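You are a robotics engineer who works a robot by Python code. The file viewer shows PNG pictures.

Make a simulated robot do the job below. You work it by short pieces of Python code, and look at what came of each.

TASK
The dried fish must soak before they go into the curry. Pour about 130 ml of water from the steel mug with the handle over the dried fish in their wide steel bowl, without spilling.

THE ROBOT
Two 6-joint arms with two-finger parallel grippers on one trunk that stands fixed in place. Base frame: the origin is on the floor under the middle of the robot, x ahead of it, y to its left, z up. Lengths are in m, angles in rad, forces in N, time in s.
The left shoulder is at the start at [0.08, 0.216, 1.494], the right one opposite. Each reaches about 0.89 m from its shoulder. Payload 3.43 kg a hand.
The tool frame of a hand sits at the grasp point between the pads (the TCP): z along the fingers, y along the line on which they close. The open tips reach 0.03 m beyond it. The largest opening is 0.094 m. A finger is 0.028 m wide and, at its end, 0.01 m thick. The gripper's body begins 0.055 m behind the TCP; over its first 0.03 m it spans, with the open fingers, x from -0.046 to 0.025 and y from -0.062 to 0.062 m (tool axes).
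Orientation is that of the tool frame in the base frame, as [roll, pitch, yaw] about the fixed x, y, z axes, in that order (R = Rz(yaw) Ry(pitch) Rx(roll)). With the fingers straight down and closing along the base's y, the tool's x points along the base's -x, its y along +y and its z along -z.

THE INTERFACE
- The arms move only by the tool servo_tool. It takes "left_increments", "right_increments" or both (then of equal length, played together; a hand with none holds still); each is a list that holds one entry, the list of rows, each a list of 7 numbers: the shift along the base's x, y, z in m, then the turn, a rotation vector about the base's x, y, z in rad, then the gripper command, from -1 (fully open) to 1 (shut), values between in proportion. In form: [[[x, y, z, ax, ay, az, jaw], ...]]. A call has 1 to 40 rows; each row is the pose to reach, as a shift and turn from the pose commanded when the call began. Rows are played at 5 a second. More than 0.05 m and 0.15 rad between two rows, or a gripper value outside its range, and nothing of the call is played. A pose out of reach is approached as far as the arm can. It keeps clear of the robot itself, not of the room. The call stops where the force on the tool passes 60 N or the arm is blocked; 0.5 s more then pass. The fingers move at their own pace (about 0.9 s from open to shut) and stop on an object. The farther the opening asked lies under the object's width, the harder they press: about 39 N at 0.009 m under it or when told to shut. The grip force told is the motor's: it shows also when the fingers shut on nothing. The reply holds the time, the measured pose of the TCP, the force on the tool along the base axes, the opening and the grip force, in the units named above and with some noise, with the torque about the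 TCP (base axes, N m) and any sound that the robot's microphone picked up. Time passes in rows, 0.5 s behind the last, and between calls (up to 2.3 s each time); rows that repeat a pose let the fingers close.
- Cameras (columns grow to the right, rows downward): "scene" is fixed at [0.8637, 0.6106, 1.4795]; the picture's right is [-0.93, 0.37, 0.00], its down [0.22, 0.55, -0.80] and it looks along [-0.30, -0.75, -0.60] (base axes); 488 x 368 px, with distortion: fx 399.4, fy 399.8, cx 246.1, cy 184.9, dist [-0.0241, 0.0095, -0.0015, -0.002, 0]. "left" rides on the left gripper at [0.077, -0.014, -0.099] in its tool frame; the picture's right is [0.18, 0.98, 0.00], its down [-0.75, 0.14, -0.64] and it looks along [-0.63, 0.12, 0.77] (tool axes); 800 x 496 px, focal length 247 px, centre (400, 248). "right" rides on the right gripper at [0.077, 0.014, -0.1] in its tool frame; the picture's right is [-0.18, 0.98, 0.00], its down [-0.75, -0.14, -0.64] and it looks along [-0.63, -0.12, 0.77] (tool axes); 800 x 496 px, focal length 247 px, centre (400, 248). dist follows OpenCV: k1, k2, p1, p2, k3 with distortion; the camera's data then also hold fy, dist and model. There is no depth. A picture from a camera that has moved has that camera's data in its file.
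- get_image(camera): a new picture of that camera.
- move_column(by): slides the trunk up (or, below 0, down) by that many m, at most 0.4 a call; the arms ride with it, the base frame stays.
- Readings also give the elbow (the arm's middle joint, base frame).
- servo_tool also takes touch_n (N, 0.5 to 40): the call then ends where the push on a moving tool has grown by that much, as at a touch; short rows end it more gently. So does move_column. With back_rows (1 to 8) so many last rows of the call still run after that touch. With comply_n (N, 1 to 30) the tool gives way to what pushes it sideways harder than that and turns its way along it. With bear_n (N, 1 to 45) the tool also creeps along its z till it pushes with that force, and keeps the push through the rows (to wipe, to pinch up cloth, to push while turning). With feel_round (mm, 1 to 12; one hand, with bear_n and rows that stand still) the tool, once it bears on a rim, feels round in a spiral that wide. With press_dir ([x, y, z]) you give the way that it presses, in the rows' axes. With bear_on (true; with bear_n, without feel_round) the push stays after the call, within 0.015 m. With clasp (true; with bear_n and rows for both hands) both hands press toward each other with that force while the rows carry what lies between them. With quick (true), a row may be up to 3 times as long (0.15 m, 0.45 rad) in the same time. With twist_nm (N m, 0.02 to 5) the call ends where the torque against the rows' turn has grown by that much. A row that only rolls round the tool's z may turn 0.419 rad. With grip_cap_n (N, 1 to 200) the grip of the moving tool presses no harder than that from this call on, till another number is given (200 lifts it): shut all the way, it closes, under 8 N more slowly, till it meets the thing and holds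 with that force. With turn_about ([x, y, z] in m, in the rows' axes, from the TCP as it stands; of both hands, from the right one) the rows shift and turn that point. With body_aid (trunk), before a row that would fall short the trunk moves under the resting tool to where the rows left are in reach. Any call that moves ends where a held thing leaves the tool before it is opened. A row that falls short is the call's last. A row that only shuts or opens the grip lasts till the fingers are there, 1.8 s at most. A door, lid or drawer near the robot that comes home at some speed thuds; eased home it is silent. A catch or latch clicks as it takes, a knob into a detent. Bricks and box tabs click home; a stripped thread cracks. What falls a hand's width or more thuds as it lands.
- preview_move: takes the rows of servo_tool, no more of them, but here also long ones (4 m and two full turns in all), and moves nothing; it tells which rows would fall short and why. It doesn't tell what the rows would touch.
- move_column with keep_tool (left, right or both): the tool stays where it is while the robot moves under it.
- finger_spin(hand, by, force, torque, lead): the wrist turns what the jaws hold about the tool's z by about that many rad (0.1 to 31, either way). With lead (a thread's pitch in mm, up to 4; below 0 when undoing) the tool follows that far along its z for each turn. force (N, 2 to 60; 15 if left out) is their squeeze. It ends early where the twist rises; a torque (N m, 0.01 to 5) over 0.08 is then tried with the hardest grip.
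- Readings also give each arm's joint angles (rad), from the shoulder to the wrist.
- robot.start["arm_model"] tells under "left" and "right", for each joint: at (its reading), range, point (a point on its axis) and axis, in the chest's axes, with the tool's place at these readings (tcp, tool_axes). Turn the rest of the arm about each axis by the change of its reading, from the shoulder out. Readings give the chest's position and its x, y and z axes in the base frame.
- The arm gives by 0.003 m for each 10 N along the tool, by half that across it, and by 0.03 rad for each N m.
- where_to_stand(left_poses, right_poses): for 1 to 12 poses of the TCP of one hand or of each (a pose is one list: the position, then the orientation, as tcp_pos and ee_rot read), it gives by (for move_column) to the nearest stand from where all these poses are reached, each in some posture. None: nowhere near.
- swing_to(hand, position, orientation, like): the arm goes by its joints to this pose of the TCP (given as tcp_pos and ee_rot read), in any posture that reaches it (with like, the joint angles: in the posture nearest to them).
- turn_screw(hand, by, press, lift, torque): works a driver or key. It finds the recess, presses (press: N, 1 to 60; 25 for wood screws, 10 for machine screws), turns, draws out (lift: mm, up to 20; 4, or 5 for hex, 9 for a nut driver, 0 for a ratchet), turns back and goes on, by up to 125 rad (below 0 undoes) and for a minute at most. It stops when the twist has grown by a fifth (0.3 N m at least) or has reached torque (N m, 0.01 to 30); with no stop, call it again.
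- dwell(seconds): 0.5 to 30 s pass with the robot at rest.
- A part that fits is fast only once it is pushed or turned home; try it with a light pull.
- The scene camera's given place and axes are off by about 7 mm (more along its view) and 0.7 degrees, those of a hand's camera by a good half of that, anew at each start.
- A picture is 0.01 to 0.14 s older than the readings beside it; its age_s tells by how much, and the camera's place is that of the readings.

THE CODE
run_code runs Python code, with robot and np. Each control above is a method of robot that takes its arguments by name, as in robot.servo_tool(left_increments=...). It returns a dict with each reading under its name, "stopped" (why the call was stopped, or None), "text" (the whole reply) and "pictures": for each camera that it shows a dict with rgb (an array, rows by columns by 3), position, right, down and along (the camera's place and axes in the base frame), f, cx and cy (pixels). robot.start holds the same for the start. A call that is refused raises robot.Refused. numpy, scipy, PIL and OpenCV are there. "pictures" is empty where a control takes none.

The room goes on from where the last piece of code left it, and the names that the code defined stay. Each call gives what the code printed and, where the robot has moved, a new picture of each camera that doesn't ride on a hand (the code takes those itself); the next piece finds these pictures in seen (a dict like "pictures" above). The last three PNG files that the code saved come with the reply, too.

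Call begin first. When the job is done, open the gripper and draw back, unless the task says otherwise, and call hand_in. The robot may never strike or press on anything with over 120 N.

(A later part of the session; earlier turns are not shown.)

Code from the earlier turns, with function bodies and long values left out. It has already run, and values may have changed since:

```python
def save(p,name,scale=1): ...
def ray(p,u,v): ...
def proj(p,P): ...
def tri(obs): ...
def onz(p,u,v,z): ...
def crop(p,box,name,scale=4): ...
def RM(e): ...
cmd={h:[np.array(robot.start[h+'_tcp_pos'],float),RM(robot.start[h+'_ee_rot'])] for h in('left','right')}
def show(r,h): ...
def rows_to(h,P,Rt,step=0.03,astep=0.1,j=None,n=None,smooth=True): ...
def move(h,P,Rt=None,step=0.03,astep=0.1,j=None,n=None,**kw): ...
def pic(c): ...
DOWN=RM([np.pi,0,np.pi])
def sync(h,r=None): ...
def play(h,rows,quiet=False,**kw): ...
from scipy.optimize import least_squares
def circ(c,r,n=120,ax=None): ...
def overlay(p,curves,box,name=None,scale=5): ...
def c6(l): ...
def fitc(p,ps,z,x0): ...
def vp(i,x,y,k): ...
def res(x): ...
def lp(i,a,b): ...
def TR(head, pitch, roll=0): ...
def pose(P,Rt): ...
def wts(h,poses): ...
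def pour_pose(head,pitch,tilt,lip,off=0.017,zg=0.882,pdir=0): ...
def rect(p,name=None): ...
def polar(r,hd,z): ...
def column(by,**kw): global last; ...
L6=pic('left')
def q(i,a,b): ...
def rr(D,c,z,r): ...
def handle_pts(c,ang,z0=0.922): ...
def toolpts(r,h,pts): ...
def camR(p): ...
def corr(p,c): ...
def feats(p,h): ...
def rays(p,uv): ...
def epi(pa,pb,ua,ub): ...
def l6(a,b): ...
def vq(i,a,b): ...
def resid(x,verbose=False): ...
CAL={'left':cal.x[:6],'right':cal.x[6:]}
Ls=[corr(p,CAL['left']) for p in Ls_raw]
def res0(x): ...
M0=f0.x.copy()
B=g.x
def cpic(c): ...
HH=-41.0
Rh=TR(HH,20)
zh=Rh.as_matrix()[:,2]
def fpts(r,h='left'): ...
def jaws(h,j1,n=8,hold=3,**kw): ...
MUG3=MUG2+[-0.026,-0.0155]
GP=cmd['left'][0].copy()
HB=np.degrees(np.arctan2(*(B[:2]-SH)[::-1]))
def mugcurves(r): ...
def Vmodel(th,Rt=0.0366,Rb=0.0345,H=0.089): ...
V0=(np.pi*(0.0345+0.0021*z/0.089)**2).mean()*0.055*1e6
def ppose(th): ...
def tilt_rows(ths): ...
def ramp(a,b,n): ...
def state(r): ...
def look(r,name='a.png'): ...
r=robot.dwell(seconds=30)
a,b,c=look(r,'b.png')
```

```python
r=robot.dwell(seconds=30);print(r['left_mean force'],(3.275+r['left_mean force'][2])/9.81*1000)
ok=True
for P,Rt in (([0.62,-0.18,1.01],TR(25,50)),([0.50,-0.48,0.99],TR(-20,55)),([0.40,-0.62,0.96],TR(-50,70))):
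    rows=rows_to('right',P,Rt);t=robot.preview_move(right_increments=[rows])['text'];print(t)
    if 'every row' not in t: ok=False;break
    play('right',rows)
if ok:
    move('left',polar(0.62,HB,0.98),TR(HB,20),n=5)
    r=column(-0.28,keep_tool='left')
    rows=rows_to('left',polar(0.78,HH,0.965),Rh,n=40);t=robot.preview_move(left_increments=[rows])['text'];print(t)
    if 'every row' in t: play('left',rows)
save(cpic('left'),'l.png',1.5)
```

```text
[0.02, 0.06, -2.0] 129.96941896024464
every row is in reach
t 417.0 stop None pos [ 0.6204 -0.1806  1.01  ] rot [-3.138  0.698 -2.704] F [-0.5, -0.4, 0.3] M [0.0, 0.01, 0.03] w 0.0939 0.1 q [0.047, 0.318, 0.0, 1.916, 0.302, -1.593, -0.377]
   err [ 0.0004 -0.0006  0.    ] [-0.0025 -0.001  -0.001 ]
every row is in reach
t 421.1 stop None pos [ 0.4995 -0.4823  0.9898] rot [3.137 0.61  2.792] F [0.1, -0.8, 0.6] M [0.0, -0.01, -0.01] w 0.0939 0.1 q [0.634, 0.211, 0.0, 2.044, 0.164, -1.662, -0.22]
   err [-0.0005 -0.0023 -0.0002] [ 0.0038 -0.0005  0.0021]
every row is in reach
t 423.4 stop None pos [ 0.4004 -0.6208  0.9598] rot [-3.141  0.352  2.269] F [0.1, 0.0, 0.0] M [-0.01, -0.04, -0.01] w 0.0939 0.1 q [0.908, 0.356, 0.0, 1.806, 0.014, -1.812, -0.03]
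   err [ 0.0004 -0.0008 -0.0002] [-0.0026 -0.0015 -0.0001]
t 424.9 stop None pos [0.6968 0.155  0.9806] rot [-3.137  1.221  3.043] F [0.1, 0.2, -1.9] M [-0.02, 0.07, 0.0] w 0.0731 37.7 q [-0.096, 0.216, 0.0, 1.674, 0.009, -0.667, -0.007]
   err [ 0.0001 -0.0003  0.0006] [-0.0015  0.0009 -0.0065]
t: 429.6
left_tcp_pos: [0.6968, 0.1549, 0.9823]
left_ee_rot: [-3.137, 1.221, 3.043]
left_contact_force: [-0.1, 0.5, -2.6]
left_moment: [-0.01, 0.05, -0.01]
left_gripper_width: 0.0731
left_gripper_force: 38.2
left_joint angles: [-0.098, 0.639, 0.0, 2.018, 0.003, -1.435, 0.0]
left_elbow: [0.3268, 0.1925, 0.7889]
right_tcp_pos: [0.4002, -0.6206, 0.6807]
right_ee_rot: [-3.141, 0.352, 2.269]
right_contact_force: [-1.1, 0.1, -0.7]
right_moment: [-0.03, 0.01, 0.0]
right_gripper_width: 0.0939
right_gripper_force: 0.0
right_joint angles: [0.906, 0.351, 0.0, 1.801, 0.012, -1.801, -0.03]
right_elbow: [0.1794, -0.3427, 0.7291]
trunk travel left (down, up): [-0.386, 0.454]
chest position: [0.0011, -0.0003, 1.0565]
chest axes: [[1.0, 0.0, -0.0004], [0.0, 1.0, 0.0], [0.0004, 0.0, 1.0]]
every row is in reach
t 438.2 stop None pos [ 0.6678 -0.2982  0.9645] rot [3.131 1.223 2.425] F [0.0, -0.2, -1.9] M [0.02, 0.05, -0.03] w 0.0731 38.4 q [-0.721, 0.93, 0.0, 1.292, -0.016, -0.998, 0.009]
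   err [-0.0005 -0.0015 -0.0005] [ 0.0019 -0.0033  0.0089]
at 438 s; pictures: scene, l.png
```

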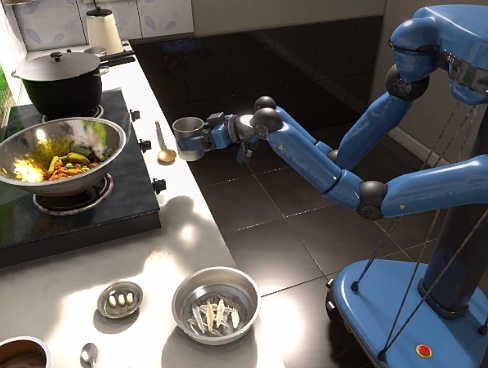

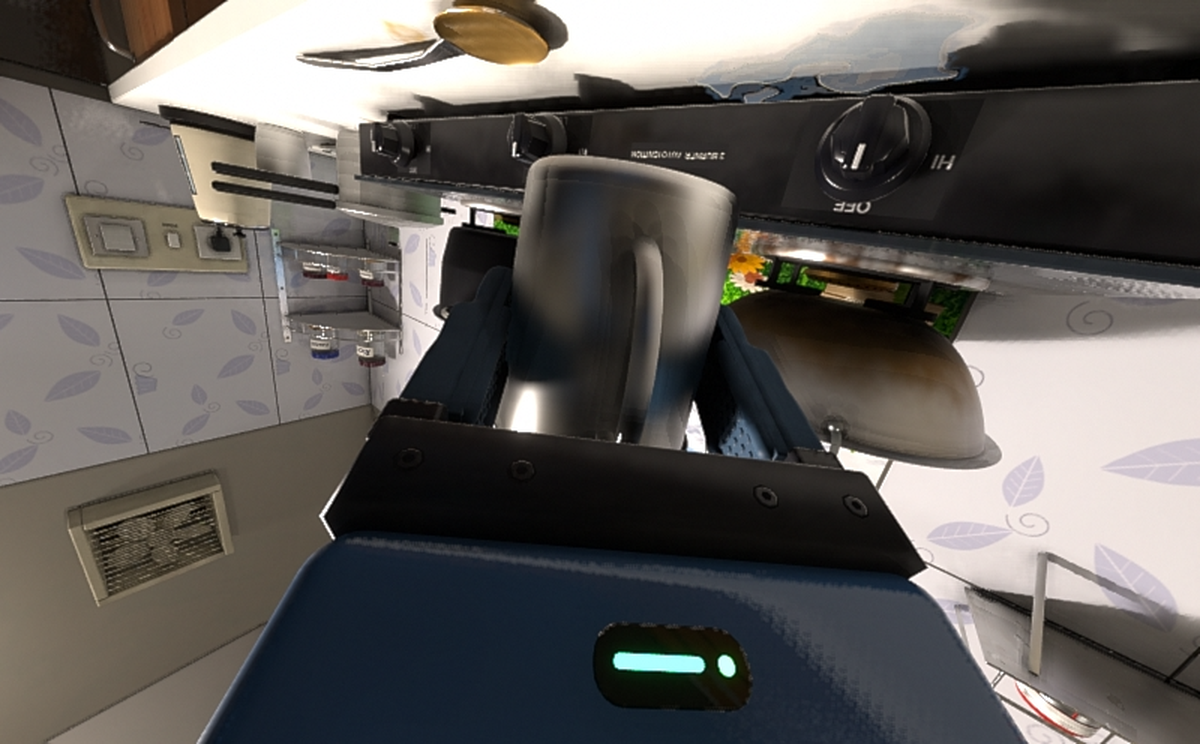

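```python
move('left',GP+[0,0,0.025],Rh,step=0.012)
move('left',GP+[0,0,0.003],Rh,n=10)
down=False
for k in range(9):
    r=robot.dwell(seconds=1.5);print(r['left_mean force'],r['left_tcp_pos'])
    if r['left_mean force'][2]>-0.6: down=True;break
    move('left',cmd['left'][0]+[0,0,-0.001],n=2,quiet=True)
if down:
    jaws('left',-0.45,n=3,hold=0,quiet=True)
    r=jaws('left',-1.0,n=8,hold=3)
L15=cpic('left')
overlay(L15,[circ([*MUG3,0.911],0.040),circ([*MUG3,0.82],0.035),fpts(r)],(240,0,600,330),'a.png',3);
```

```text
t 440.9 stop None pos [ 0.7255 -0.3305  0.9048] rot [3.133 1.223 2.425] F [0.1, 0.1, -3.4] M [0.01, 0.01, -0.03] w 0.0731 38.3 q [-0.702, 1.082, 0.0, 0.777, 0.01, -0.635, -0.014]
   err [ 0.0002  0.0001 -0.0007] [ 0.0014 -0.0029  0.0071]
t 443.1 stop None pos [ 0.7258 -0.3305  0.883 ] rot [3.131 1.224 2.423] F [0.2, 0.6, -3.4] M [0.05, 0.03, 0.0] w 0.0731 38.3 q [-0.7, 1.066, 0.0, 0.74, 0.012, -0.581, -0.016]
   err [ 0.0005  0.0001 -0.0005] [ 0.0012 -0.0041  0.007 ]
[0.0, 0.02, -1.99] [0.7259, -0.3305, 0.8831]
[0.15, -0.04, -2.15] [0.7247, -0.3314, 0.8815]
[-0.05, 0.0, -1.87] [0.7249, -0.3315, 0.8798]
[0.09, 0.12, -2.06] [0.7264, -0.3303, 0.8802]
[0.03, 0.13, -2.07] [0.7259, -0.3302, 0.8801]
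[-0.09, -0.12, 0.43] [0.726, -0.3303, 0.8799]
t 459.4 stop None pos [ 0.7255 -0.3317  0.877 ] rot [3.136 1.231 2.426] F [-0.4, 0.4, 0.6] M [-0.04, 0.02, -0.01] w 0.0938 0.1 q [-0.702, 1.059, 0.0, 0.735, 0.01, -0.564, -0.014]
   err [ 0.0002 -0.0011 -0.0015] [-0.0047 -0.0082  0.0053]
at 459 s; pictures: scene, a.png
```

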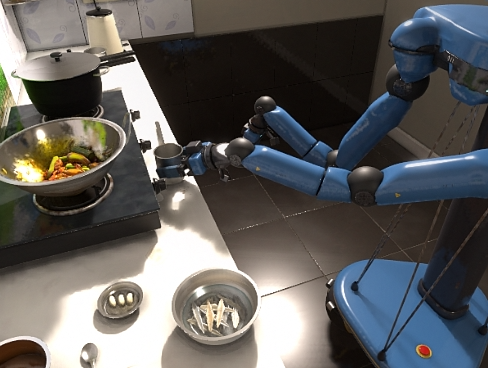

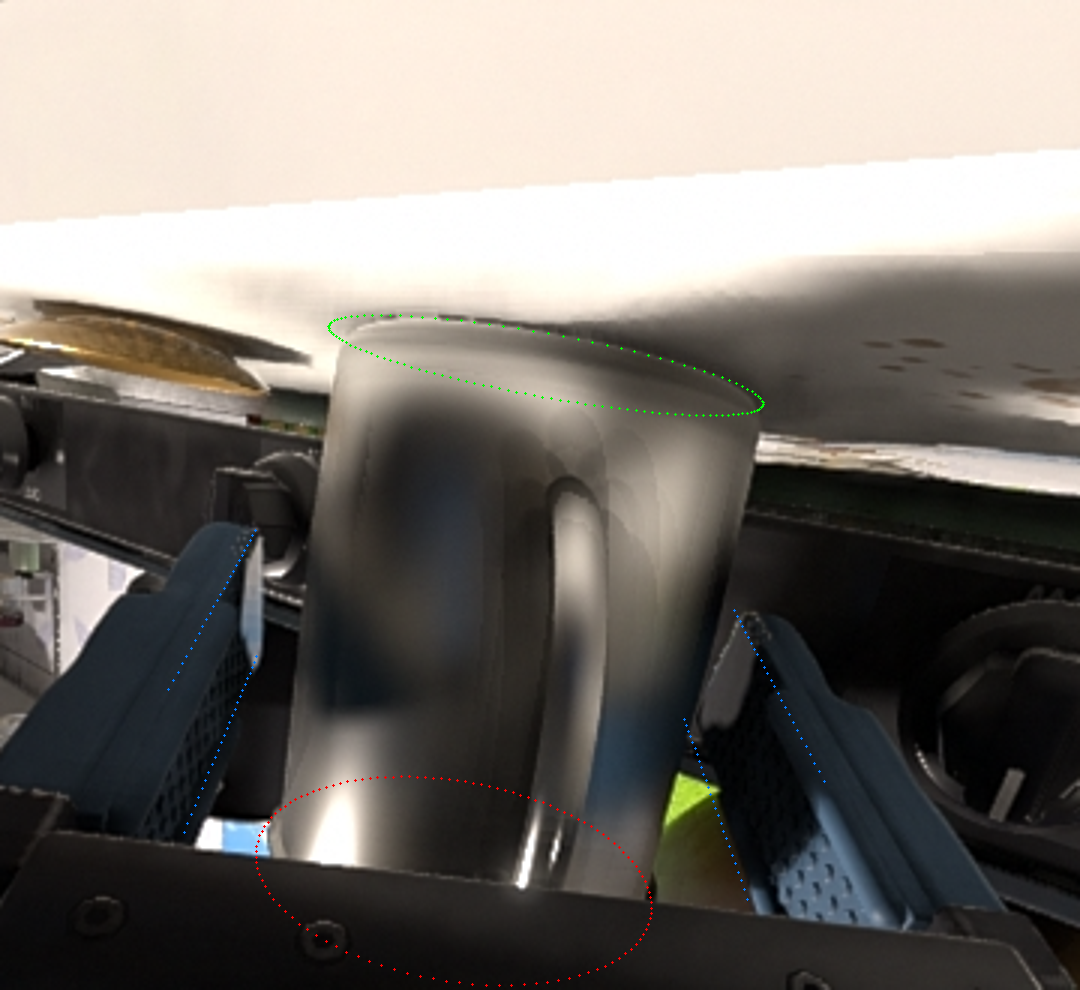

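```python
move('left',cmd['left'][0]-0.13*zh,Rh,step=0.012)
move('left',polar(0.62,HH,1.0),Rh)
move('left',polar(0.62,0,1.02),TR(0,20))
column(0.36)
ok=True
for P,Rt in (([0.52,-0.50,1.05],TR(-25,65)),([0.68,-0.34,1.05],TR(-5,78)),([0.71,-0.33,1.01],DOWN)):
    rows=rows_to('right',P,Rt);t=robot.preview_move(right_increments=[rows])['text'];print(t)
    if 'every row' not in t: ok=False;break
    play('right',rows)
robot.dwell(seconds=1)
R8=cpic('right');save(R8,'r.png',1.5)
u,v=proj(R8,[*MUG3,0.89])[0].astype(int);box8=(u-80,v-80,u+140,v+80);print(box8)
overlay(R8,[],box8,'a.png',6);
```

```text
t 463.3 stop None pos [ 0.6333 -0.2509  0.9216] rot [3.136 1.231 2.426] F [1.1, 0.2, -0.2] M [-0.02, 0.0, -0.04] w 0.0938 0.1 q [-0.698, 0.721, 0.0, 1.567, 0.01, -1.058, -0.01]
   err [ 0.0002 -0.0004 -0.0013] [-0.0047 -0.0082  0.0053]
t 465.1 stop None pos [ 0.5472 -0.1909  1.0004] rot [3.136 1.231 2.426] F [1.3, 0.0, 0.4] M [0.01, -0.02, 0.0] w 0.0938 0.0 q [-0.721, 0.674, 0.0, 2.021, -0.012, -1.464, 0.003]
   err [-0.0003  0.0009  0.0004] [-0.0047 -0.0082  0.0053]
t 470.8 stop None pos [0.7003 0.2133 1.0166] rot [3.136 1.224 3.141] F [-0.5, -0.1, -0.5] M [-0.02, -0.01, -0.01] w 0.0938 0.0 q [-0.005, 0.723, 0.0, 2.014, -0.01, -1.511, 0.002]
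   err [ 0.0007 -0.0017 -0.0034] [ 0.0019 -0.0023  0.0047]
t: 475.8
left_tcp_pos: [0.6996, 0.2152, 1.3769]
left_ee_rot: [3.137, 1.223, 3.141]
left_contact_force: [-0.1, 0.6, 0.7]
left_moment: [0.01, 0.05, 0.03]
left_gripper_width: 0.0938
left_gripper_force: 0.1
left_joint angles: [-0.005, 0.733, 0.0, 2.014, -0.009, -1.522, 0.002]
left_elbow: [0.351, 0.2121, 1.1718]
right_tcp_pos: [0.4002, -0.6192, 1.0402]
right_ee_rot: [-3.141, 0.352, 2.269]
right_contact_force: [-0.2, 0.9, -0.9]
right_moment: [0.0, -0.01, -0.02]
right_gripper_width: 0.0939
right_gripper_force: 0.0
right_joint angles: [0.908, 0.356, 0.0, 1.81, 0.012, -1.815, -0.03]
right_elbow: [0.1793, -0.3406, 1.0834]
trunk travel left (down, up): [-0.746, 0.094]
chest position: [0.0012, -0.0012, 1.4109]
chest axes: [[1.0, 0.0, -0.0006], [0.0, 1.0, 0.0002], [0.0006, -0.0002, 1.0]]
every row is in reach
t 478.1 stop None pos [ 0.5201 -0.5013  1.0504] rot [3.141 0.432 2.702] F [-0.3, -0.6, 0.9] M [-0.02, 0.0, 0.01] w 0.0939 0.1 q [0.599, 0.347, 0.0, 1.84, 0.068, -1.758, -0.133]
   err [ 0.0001 -0.0013  0.0004] [ 0.0023  0.0037 -0.003 ]
every row is in reach
t 481.1 stop None pos [ 0.6782 -0.3397  1.0514] rot [-3.135  0.208  3.05 ] F [0.7, -0.5, 0.2] M [-0.03, 0.03, 0.02] w 0.0939 0.0 q [0.211, 0.705, 0.0, 1.272, 0.021, -1.768, -0.115]
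   err [-0.0018  0.0003  0.0014] [-0.0063  0.002  -0.0057]
every row is in reach
t 482.4 stop None pos [ 0.7097 -0.3287  1.011 ] rot [-3.14  -0.004  3.137] F [-0.2, 0.1, 0.3] M [0.01, 0.0, 0.02] w 0.0939 0.1 q [0.176, 0.983, 0.0, 0.62, -0.005, -1.609, -0.173]
   err [-0.0003  0.0013  0.001 ] [-0.0016  0.004  -0.0046]
(np.int64(310), np.int64(103), np.int64(530), np.int64(263))
at 483 s; pictures: scene, r.png, a.png
```

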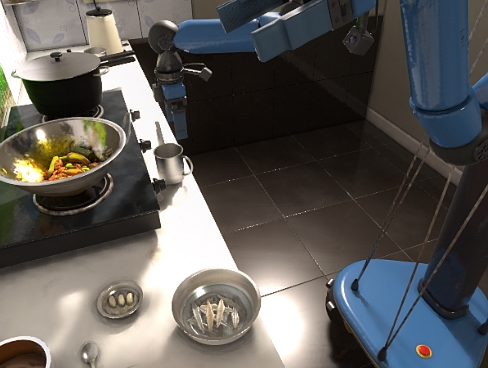

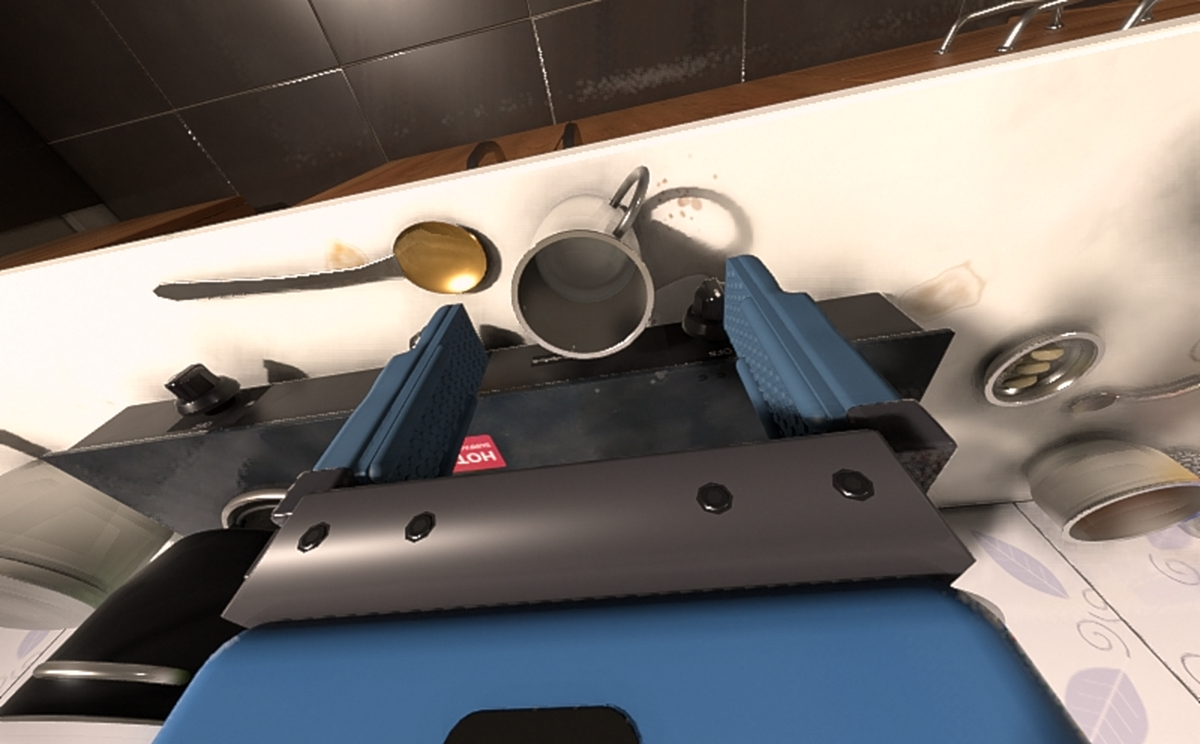

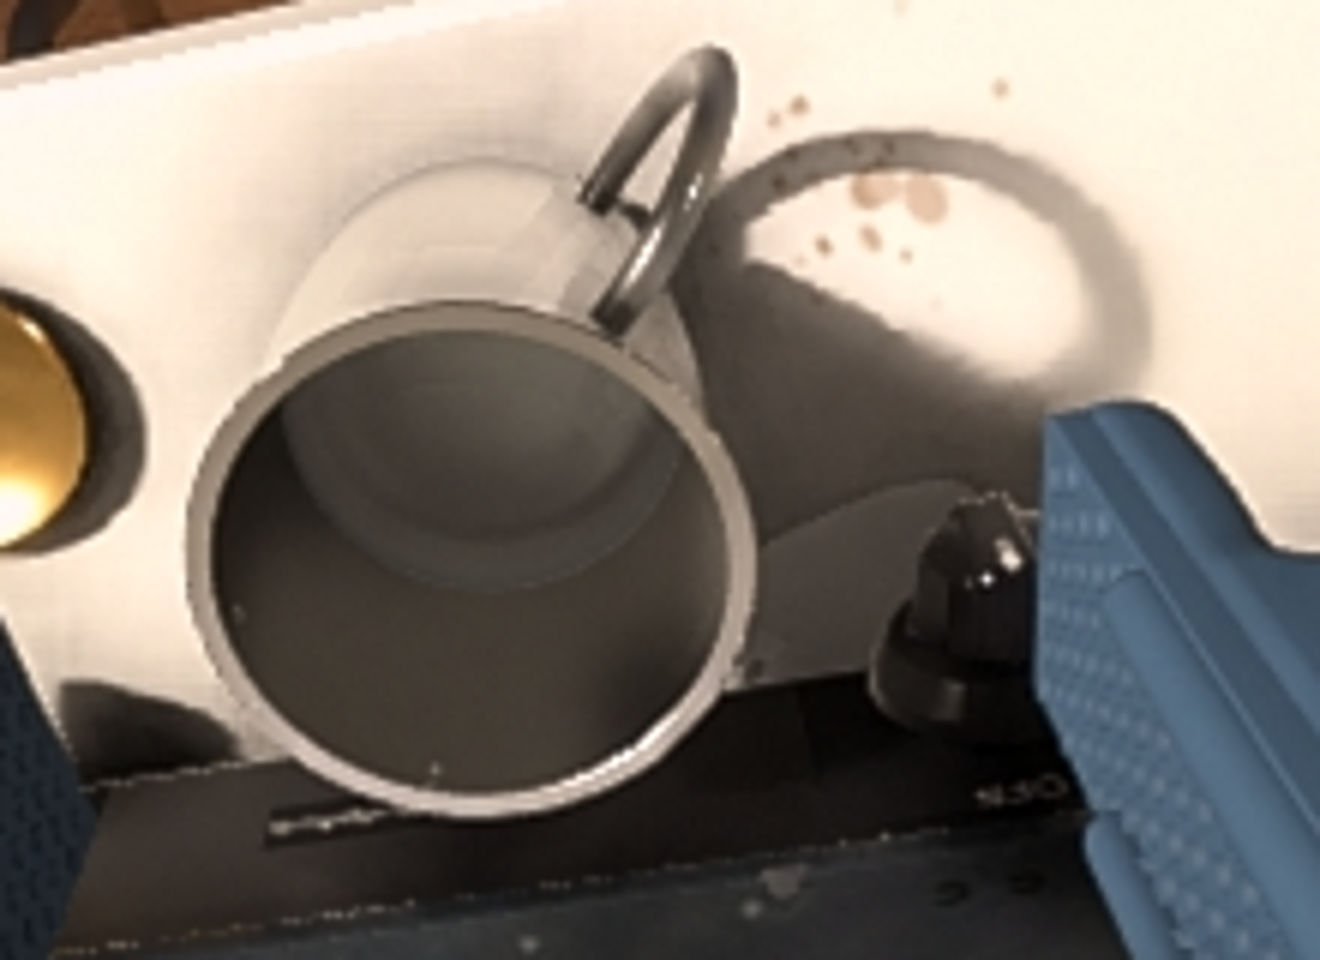

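```python
def c8(l): return [(box8[0]+x/6-.5,box8[1]+y/6-.5) for x,y in l]
o8=c8([(186,550),(230,415),(330,330),(460,299),(600,328),(710,425),(758,570),(720,705),(610,795),(480,820),(340,785),(230,685)])
cf,sd=fitc(R8,o8,0.911,[.735,-.34,.04]);print('mug',cf,sd,'from first place',np.hypot(*(cf[:2]-M0[:2])))
w8=c8([(281,420),(305,490),(370,560),(440,586),(500,591),(570,576),(640,530),(680,455)])
g=least_squares(lambda x:[np.hypot(*(onz(R8,u,v,x[0])[:2]-cf[:2]))-x[1] for u,v in w8],[.85,.035]);print(g.x,'below rim',0.911-g.x[0],'ml',(0.911-g.x[0]-0.034)*np.pi*0.0355**2*1e6)
print('sponge',onz(Ls[0],930/1.5,425/1.5,0.83),'puddle',onz(corr(L6,CAL['left']),490,105,0.82),onz(corr(L6,CAL['left']),570,110,0.82))
move('right',[0.66,-0.35,1.06],TR(-5,78));move('right',[0.45,-0.56,1.06],TR(-35,65))
move('left',[0.68,0.20,1.22],TR(-2,45));rows=rows_to('left',[0.70,0.17,1.07],TR(-4,82));t=robot.preview_move(left_increments=[rows])['text'];print(t)
if 'every row' in t: play('left',rows)
Lf=cpic('left');u,v=proj(Lf,B[:3])[0].astype(int);overlay(Lf,[],(u-150,max(0,v-120),u+150,v+100),'a.png',4)
move('left',[0.55,0.25,1.12],TR(4,55))
```

```text
mug [ 0.7426 -0.3436  0.0411] 0.00040038965840359967 from first place 0.004332619117655135
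[0.8451 0.0366] below rim 0.06590537023440335 ml 126.31949110964923
sponge [0.9377 0.7028 0.83  ] puddle [ 0.8146 -0.3047  0.82  ] [ 0.8235 -0.2346  0.82  ]
t 484.7 stop None pos [ 0.6603 -0.3508  1.0628] rot [3.138 0.204 3.051] F [-0.2, 0.2, -0.8] M [0.02, -0.04, 0.04] w 0.0939 0.1 q [0.239, 0.67, 0.0, 1.374, 0.035, -1.841, -0.138]
   err [ 0.0003 -0.0008  0.0028] [ 0.004   0.0051 -0.0026]
t 488.3 stop None pos [ 0.4496 -0.5608  1.0607] rot [-3.139  0.429  2.529] F [0.1, -0.4, 0.7] M [-0.02, -0.02, 0.02] w 0.0939 0.1 q [0.778, 0.319, 0.0, 1.916, 0.07, -1.81, -0.134]
   err [-0.0004 -0.0008  0.0007] [ 0.0023  0.0074 -0.0028]
t 490.5 stop None pos [0.6791 0.1993 1.2229] rot [-3.138  0.792  3.112] F [0.0, -0.4, -0.2] M [-0.02, 0.01, -0.01] w 0.0938 0.0 q [-0.024, 0.599, 0.0, 1.906, 0.007, -1.714, -0.002]
   err [-0.0009 -0.0007  0.0029] [-0.0027 -0.0065  0.0028]
every row is in reach
t 492.9 stop None pos [0.7003 0.1677 1.069 ] rot [3.139 0.142 3.072] F [0.1, -0.4, 0.4] M [0.0, 0.01, -0.01] w 0.0938 0.0 q [-0.075, 0.798, 0.0, 1.166, -0.002, -1.822, 0.005]
   err [ 0.0003 -0.0023 -0.001 ] [ 0.0024 -0.0025  0.0006]
t 495.3 stop None pos [0.5493 0.2498 1.1193] rot [ 3.142  0.616 -3.066] F [-0.1, -0.9, 0.0] M [-0.03, -0.01, 0.01] w 0.0938 0.1 q [0.072, 0.232, 0.0, 2.211, -0.002, -1.827, 0.002]
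   err [-0.0007 -0.0002 -0.0007] [ 0.     -0.0051  0.0055]
at 495 s; pictures: scene, a.png
```

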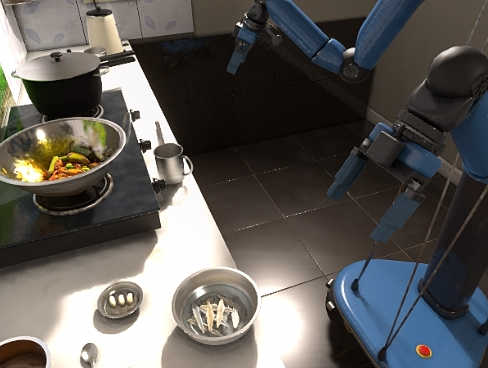

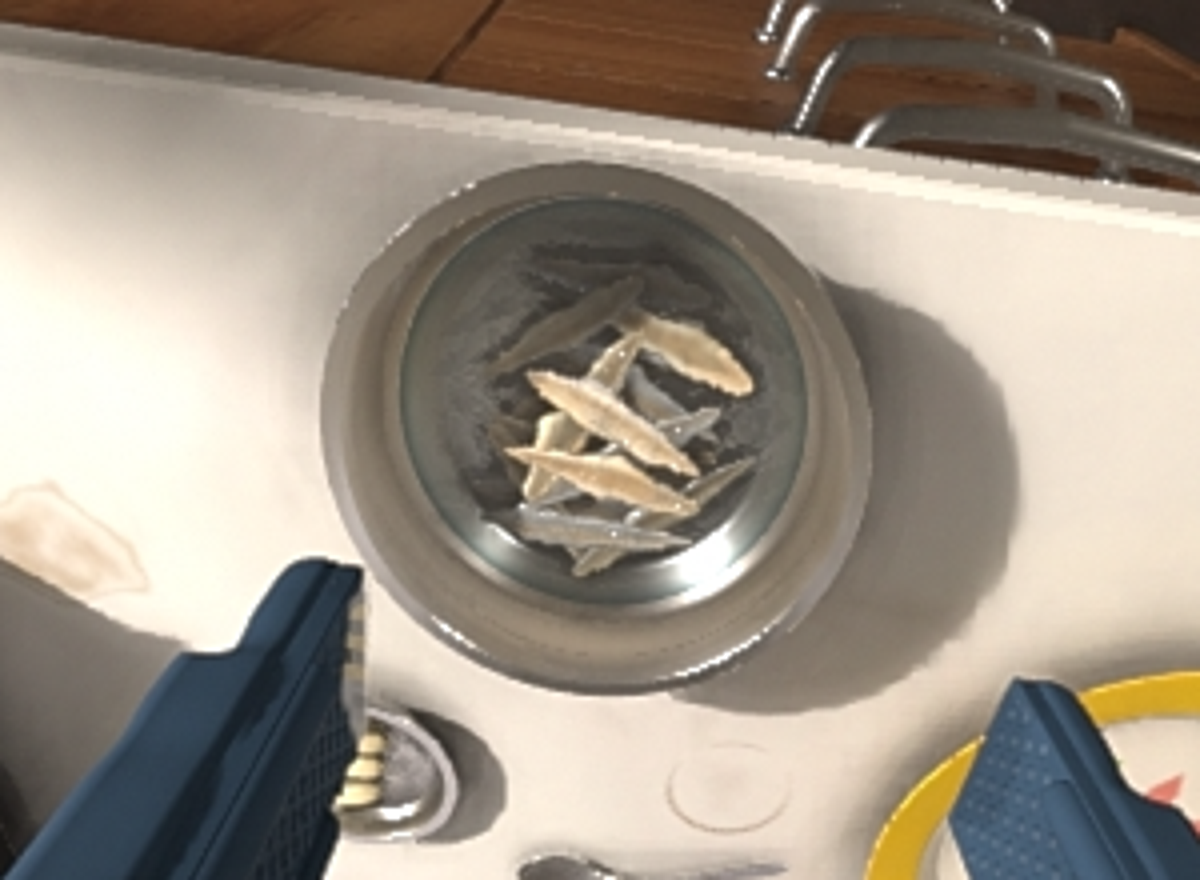

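Request:
hand_in()

```text
Handed in.
```

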